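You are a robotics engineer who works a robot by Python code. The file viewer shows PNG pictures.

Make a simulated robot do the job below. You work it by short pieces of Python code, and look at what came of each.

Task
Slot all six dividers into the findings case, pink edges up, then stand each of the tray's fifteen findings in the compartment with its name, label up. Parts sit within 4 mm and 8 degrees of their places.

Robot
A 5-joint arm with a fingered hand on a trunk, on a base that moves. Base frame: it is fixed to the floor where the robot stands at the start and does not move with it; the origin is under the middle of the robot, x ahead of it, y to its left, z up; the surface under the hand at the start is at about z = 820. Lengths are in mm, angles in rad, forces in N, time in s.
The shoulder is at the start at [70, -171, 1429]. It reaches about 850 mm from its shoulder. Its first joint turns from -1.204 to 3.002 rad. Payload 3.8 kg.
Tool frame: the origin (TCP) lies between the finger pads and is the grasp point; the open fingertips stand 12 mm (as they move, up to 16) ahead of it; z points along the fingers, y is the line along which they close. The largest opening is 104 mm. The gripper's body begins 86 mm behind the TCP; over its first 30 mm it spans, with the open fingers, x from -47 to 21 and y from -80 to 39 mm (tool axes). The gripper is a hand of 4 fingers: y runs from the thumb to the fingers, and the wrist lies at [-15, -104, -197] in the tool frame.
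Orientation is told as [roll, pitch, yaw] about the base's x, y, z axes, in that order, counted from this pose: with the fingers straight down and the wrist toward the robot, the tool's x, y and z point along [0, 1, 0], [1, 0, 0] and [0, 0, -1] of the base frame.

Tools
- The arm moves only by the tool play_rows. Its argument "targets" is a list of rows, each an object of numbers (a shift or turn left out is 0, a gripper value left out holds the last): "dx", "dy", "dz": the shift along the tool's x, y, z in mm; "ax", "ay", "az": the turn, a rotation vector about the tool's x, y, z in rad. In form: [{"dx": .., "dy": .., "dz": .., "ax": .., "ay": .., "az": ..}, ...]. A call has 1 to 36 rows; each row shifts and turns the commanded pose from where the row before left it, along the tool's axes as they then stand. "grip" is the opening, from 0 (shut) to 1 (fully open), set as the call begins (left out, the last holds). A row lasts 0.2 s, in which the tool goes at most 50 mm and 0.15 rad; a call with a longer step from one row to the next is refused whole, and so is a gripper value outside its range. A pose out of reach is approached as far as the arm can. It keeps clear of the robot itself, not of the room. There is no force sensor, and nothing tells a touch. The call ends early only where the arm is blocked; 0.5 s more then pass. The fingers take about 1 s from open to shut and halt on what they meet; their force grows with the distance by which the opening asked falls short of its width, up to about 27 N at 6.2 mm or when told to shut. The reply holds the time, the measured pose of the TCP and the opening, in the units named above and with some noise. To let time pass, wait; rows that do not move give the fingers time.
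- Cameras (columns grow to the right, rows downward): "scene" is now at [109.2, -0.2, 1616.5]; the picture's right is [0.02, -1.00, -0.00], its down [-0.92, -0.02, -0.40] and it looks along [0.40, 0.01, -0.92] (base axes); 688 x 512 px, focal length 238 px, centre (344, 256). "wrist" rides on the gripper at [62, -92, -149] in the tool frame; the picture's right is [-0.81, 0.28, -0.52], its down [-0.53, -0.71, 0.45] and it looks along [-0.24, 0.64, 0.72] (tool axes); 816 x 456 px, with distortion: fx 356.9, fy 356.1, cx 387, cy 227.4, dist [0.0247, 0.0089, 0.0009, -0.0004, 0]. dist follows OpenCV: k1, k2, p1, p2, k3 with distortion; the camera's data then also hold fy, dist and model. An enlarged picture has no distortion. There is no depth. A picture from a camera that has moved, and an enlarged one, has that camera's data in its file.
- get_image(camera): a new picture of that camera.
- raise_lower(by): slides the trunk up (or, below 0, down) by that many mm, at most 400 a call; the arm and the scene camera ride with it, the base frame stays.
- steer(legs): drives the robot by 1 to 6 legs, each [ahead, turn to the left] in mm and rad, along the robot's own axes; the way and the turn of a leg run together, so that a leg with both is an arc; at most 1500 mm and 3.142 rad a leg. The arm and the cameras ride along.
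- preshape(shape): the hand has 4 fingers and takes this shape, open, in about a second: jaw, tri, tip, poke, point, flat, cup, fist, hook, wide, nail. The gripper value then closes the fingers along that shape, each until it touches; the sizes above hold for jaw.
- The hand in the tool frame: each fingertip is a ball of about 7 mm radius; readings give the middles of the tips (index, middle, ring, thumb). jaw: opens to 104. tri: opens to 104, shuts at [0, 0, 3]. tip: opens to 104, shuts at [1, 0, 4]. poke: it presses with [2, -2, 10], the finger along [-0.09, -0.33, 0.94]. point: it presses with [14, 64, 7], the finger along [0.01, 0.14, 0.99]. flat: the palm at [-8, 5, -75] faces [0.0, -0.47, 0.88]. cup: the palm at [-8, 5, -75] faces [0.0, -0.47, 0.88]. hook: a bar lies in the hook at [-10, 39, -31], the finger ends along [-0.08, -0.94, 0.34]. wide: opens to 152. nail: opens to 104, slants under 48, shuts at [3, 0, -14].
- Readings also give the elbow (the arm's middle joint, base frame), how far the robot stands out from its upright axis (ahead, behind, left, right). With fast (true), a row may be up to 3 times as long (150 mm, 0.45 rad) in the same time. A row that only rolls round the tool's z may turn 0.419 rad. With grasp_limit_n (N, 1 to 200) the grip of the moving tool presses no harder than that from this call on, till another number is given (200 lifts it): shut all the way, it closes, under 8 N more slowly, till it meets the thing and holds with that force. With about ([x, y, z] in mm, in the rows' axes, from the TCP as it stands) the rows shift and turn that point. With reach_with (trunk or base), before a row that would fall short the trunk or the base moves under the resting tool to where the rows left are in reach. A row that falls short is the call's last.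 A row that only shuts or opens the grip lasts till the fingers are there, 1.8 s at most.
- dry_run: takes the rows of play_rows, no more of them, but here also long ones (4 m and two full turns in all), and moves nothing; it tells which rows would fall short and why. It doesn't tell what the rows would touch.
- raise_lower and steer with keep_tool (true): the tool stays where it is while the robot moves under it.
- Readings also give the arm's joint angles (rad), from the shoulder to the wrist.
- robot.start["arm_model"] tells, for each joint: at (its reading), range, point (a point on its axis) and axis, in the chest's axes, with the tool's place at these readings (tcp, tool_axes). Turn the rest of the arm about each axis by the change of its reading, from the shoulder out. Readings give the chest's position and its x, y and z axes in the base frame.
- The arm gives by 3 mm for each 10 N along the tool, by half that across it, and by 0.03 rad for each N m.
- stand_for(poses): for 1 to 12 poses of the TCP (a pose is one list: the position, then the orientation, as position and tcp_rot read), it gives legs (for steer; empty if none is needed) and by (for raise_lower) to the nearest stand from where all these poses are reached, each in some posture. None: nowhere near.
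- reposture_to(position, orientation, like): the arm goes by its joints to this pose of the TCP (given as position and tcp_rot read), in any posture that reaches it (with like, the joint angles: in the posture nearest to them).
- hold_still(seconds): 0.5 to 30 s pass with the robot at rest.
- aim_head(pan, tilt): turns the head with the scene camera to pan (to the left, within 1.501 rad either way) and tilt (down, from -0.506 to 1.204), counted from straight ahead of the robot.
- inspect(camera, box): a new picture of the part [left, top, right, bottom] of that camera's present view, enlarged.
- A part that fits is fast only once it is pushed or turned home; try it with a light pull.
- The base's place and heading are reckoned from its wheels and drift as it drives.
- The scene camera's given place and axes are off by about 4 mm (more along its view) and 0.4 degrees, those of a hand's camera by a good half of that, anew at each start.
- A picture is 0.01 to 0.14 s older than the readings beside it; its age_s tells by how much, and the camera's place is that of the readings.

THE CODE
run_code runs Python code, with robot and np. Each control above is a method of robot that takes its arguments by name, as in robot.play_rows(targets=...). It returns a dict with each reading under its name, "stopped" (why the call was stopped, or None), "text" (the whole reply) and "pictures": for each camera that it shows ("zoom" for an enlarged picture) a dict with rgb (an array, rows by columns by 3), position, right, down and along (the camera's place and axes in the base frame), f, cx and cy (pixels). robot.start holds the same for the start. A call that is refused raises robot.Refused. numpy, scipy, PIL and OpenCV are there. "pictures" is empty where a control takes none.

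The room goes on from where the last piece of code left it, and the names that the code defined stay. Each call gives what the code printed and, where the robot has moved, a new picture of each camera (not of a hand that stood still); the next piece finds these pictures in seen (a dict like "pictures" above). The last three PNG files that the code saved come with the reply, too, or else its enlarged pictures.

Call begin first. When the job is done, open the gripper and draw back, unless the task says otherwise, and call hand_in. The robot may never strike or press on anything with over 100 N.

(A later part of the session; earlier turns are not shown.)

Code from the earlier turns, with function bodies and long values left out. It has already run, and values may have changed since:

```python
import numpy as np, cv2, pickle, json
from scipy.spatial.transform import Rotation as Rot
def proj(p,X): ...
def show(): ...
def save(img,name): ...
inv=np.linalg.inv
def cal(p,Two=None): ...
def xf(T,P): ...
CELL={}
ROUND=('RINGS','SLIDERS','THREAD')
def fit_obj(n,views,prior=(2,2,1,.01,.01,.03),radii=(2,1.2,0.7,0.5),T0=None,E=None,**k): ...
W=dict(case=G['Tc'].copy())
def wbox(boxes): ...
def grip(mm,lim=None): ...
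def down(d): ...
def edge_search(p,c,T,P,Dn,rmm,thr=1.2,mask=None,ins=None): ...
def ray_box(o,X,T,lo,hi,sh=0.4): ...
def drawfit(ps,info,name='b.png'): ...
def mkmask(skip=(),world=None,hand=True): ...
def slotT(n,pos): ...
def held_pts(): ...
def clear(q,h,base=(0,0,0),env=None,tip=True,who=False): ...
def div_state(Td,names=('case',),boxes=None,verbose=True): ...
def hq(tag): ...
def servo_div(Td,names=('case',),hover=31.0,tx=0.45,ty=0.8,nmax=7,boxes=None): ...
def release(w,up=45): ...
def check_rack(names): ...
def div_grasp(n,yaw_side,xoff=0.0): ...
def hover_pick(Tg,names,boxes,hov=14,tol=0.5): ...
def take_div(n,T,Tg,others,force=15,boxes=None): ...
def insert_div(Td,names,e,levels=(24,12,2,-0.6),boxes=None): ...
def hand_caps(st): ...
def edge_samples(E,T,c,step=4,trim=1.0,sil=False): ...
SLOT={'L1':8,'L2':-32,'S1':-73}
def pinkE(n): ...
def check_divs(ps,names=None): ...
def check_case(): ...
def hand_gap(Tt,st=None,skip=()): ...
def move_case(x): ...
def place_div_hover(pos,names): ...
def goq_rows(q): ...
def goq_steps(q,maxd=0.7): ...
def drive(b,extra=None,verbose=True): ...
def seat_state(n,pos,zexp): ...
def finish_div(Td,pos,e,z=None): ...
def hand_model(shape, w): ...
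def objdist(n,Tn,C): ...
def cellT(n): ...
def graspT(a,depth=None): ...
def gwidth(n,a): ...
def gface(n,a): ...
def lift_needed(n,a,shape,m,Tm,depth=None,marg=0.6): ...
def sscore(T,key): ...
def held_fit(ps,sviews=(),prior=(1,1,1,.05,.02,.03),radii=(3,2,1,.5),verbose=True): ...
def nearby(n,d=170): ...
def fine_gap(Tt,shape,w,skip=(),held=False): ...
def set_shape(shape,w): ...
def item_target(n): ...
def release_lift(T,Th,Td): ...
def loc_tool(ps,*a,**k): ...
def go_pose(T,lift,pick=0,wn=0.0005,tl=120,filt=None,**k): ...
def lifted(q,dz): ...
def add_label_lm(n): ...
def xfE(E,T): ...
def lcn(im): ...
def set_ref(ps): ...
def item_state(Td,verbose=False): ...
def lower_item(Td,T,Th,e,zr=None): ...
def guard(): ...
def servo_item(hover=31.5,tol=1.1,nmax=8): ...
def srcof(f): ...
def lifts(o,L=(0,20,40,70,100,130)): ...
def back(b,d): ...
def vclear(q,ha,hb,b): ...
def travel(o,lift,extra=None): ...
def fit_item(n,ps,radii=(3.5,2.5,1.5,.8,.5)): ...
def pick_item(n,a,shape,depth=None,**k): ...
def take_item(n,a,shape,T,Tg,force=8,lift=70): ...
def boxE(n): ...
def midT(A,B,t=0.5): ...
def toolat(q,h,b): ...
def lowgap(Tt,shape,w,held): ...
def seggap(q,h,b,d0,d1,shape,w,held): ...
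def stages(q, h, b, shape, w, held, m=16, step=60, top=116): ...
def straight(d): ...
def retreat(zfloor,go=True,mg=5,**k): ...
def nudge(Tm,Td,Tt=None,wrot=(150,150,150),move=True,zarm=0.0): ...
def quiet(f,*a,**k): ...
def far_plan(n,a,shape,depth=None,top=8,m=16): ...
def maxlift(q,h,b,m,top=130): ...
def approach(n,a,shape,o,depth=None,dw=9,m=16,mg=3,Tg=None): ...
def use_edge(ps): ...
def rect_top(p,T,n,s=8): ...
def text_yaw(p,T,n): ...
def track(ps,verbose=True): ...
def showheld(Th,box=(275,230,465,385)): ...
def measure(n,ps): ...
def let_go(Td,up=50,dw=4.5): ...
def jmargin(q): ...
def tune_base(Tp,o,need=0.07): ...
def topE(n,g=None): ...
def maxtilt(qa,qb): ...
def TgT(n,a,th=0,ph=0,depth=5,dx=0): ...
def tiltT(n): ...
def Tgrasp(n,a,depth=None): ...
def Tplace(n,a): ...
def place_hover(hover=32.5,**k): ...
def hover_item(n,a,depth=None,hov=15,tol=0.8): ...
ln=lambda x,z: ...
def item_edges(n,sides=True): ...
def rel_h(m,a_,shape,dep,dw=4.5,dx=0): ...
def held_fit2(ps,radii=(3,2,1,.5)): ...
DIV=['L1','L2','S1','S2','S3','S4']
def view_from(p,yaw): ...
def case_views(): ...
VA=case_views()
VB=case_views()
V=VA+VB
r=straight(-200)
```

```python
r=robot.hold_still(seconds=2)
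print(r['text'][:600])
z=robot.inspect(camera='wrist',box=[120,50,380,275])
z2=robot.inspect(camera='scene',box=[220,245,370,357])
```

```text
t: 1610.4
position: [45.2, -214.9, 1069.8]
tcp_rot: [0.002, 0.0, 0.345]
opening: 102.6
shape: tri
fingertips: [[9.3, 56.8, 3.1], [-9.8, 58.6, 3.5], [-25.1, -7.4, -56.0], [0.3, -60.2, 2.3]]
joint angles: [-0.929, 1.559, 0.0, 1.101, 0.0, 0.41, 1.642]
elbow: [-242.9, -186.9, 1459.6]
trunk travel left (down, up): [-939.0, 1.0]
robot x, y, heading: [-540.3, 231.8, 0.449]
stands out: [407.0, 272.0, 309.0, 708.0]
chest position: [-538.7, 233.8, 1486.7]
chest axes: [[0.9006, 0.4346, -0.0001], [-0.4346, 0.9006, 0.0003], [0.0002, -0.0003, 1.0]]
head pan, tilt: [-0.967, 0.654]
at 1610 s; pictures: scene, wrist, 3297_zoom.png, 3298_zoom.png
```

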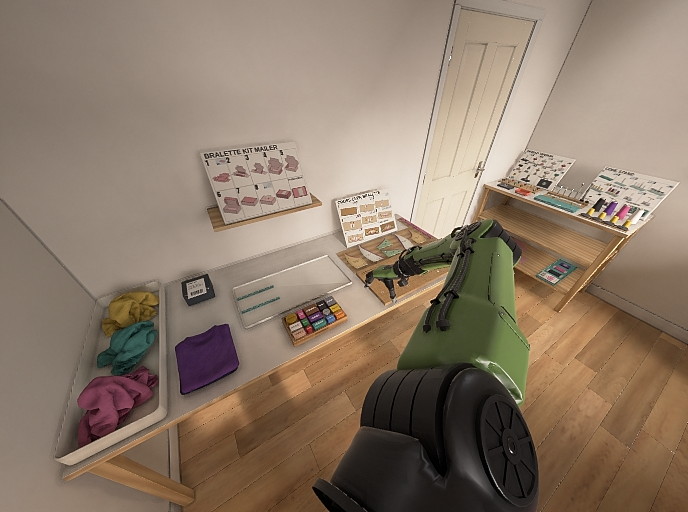

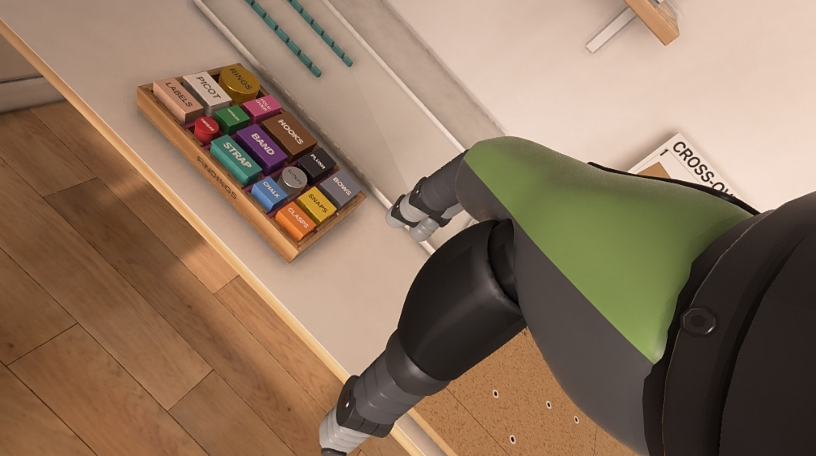

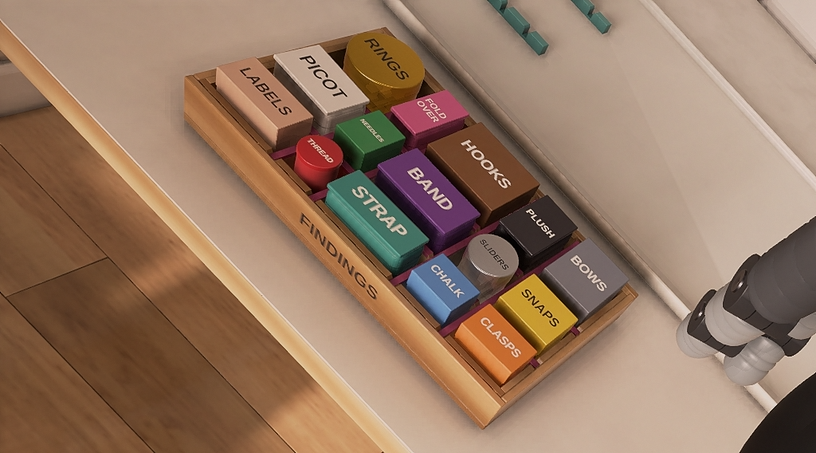

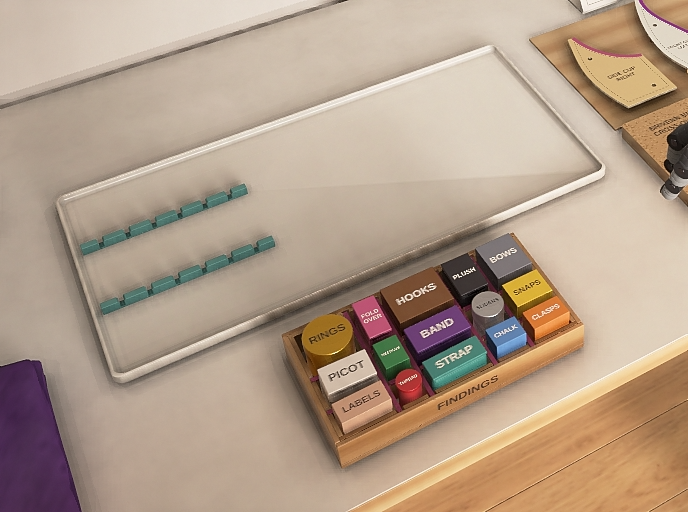

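Request:
hand_in()

```text
Handed in.
```

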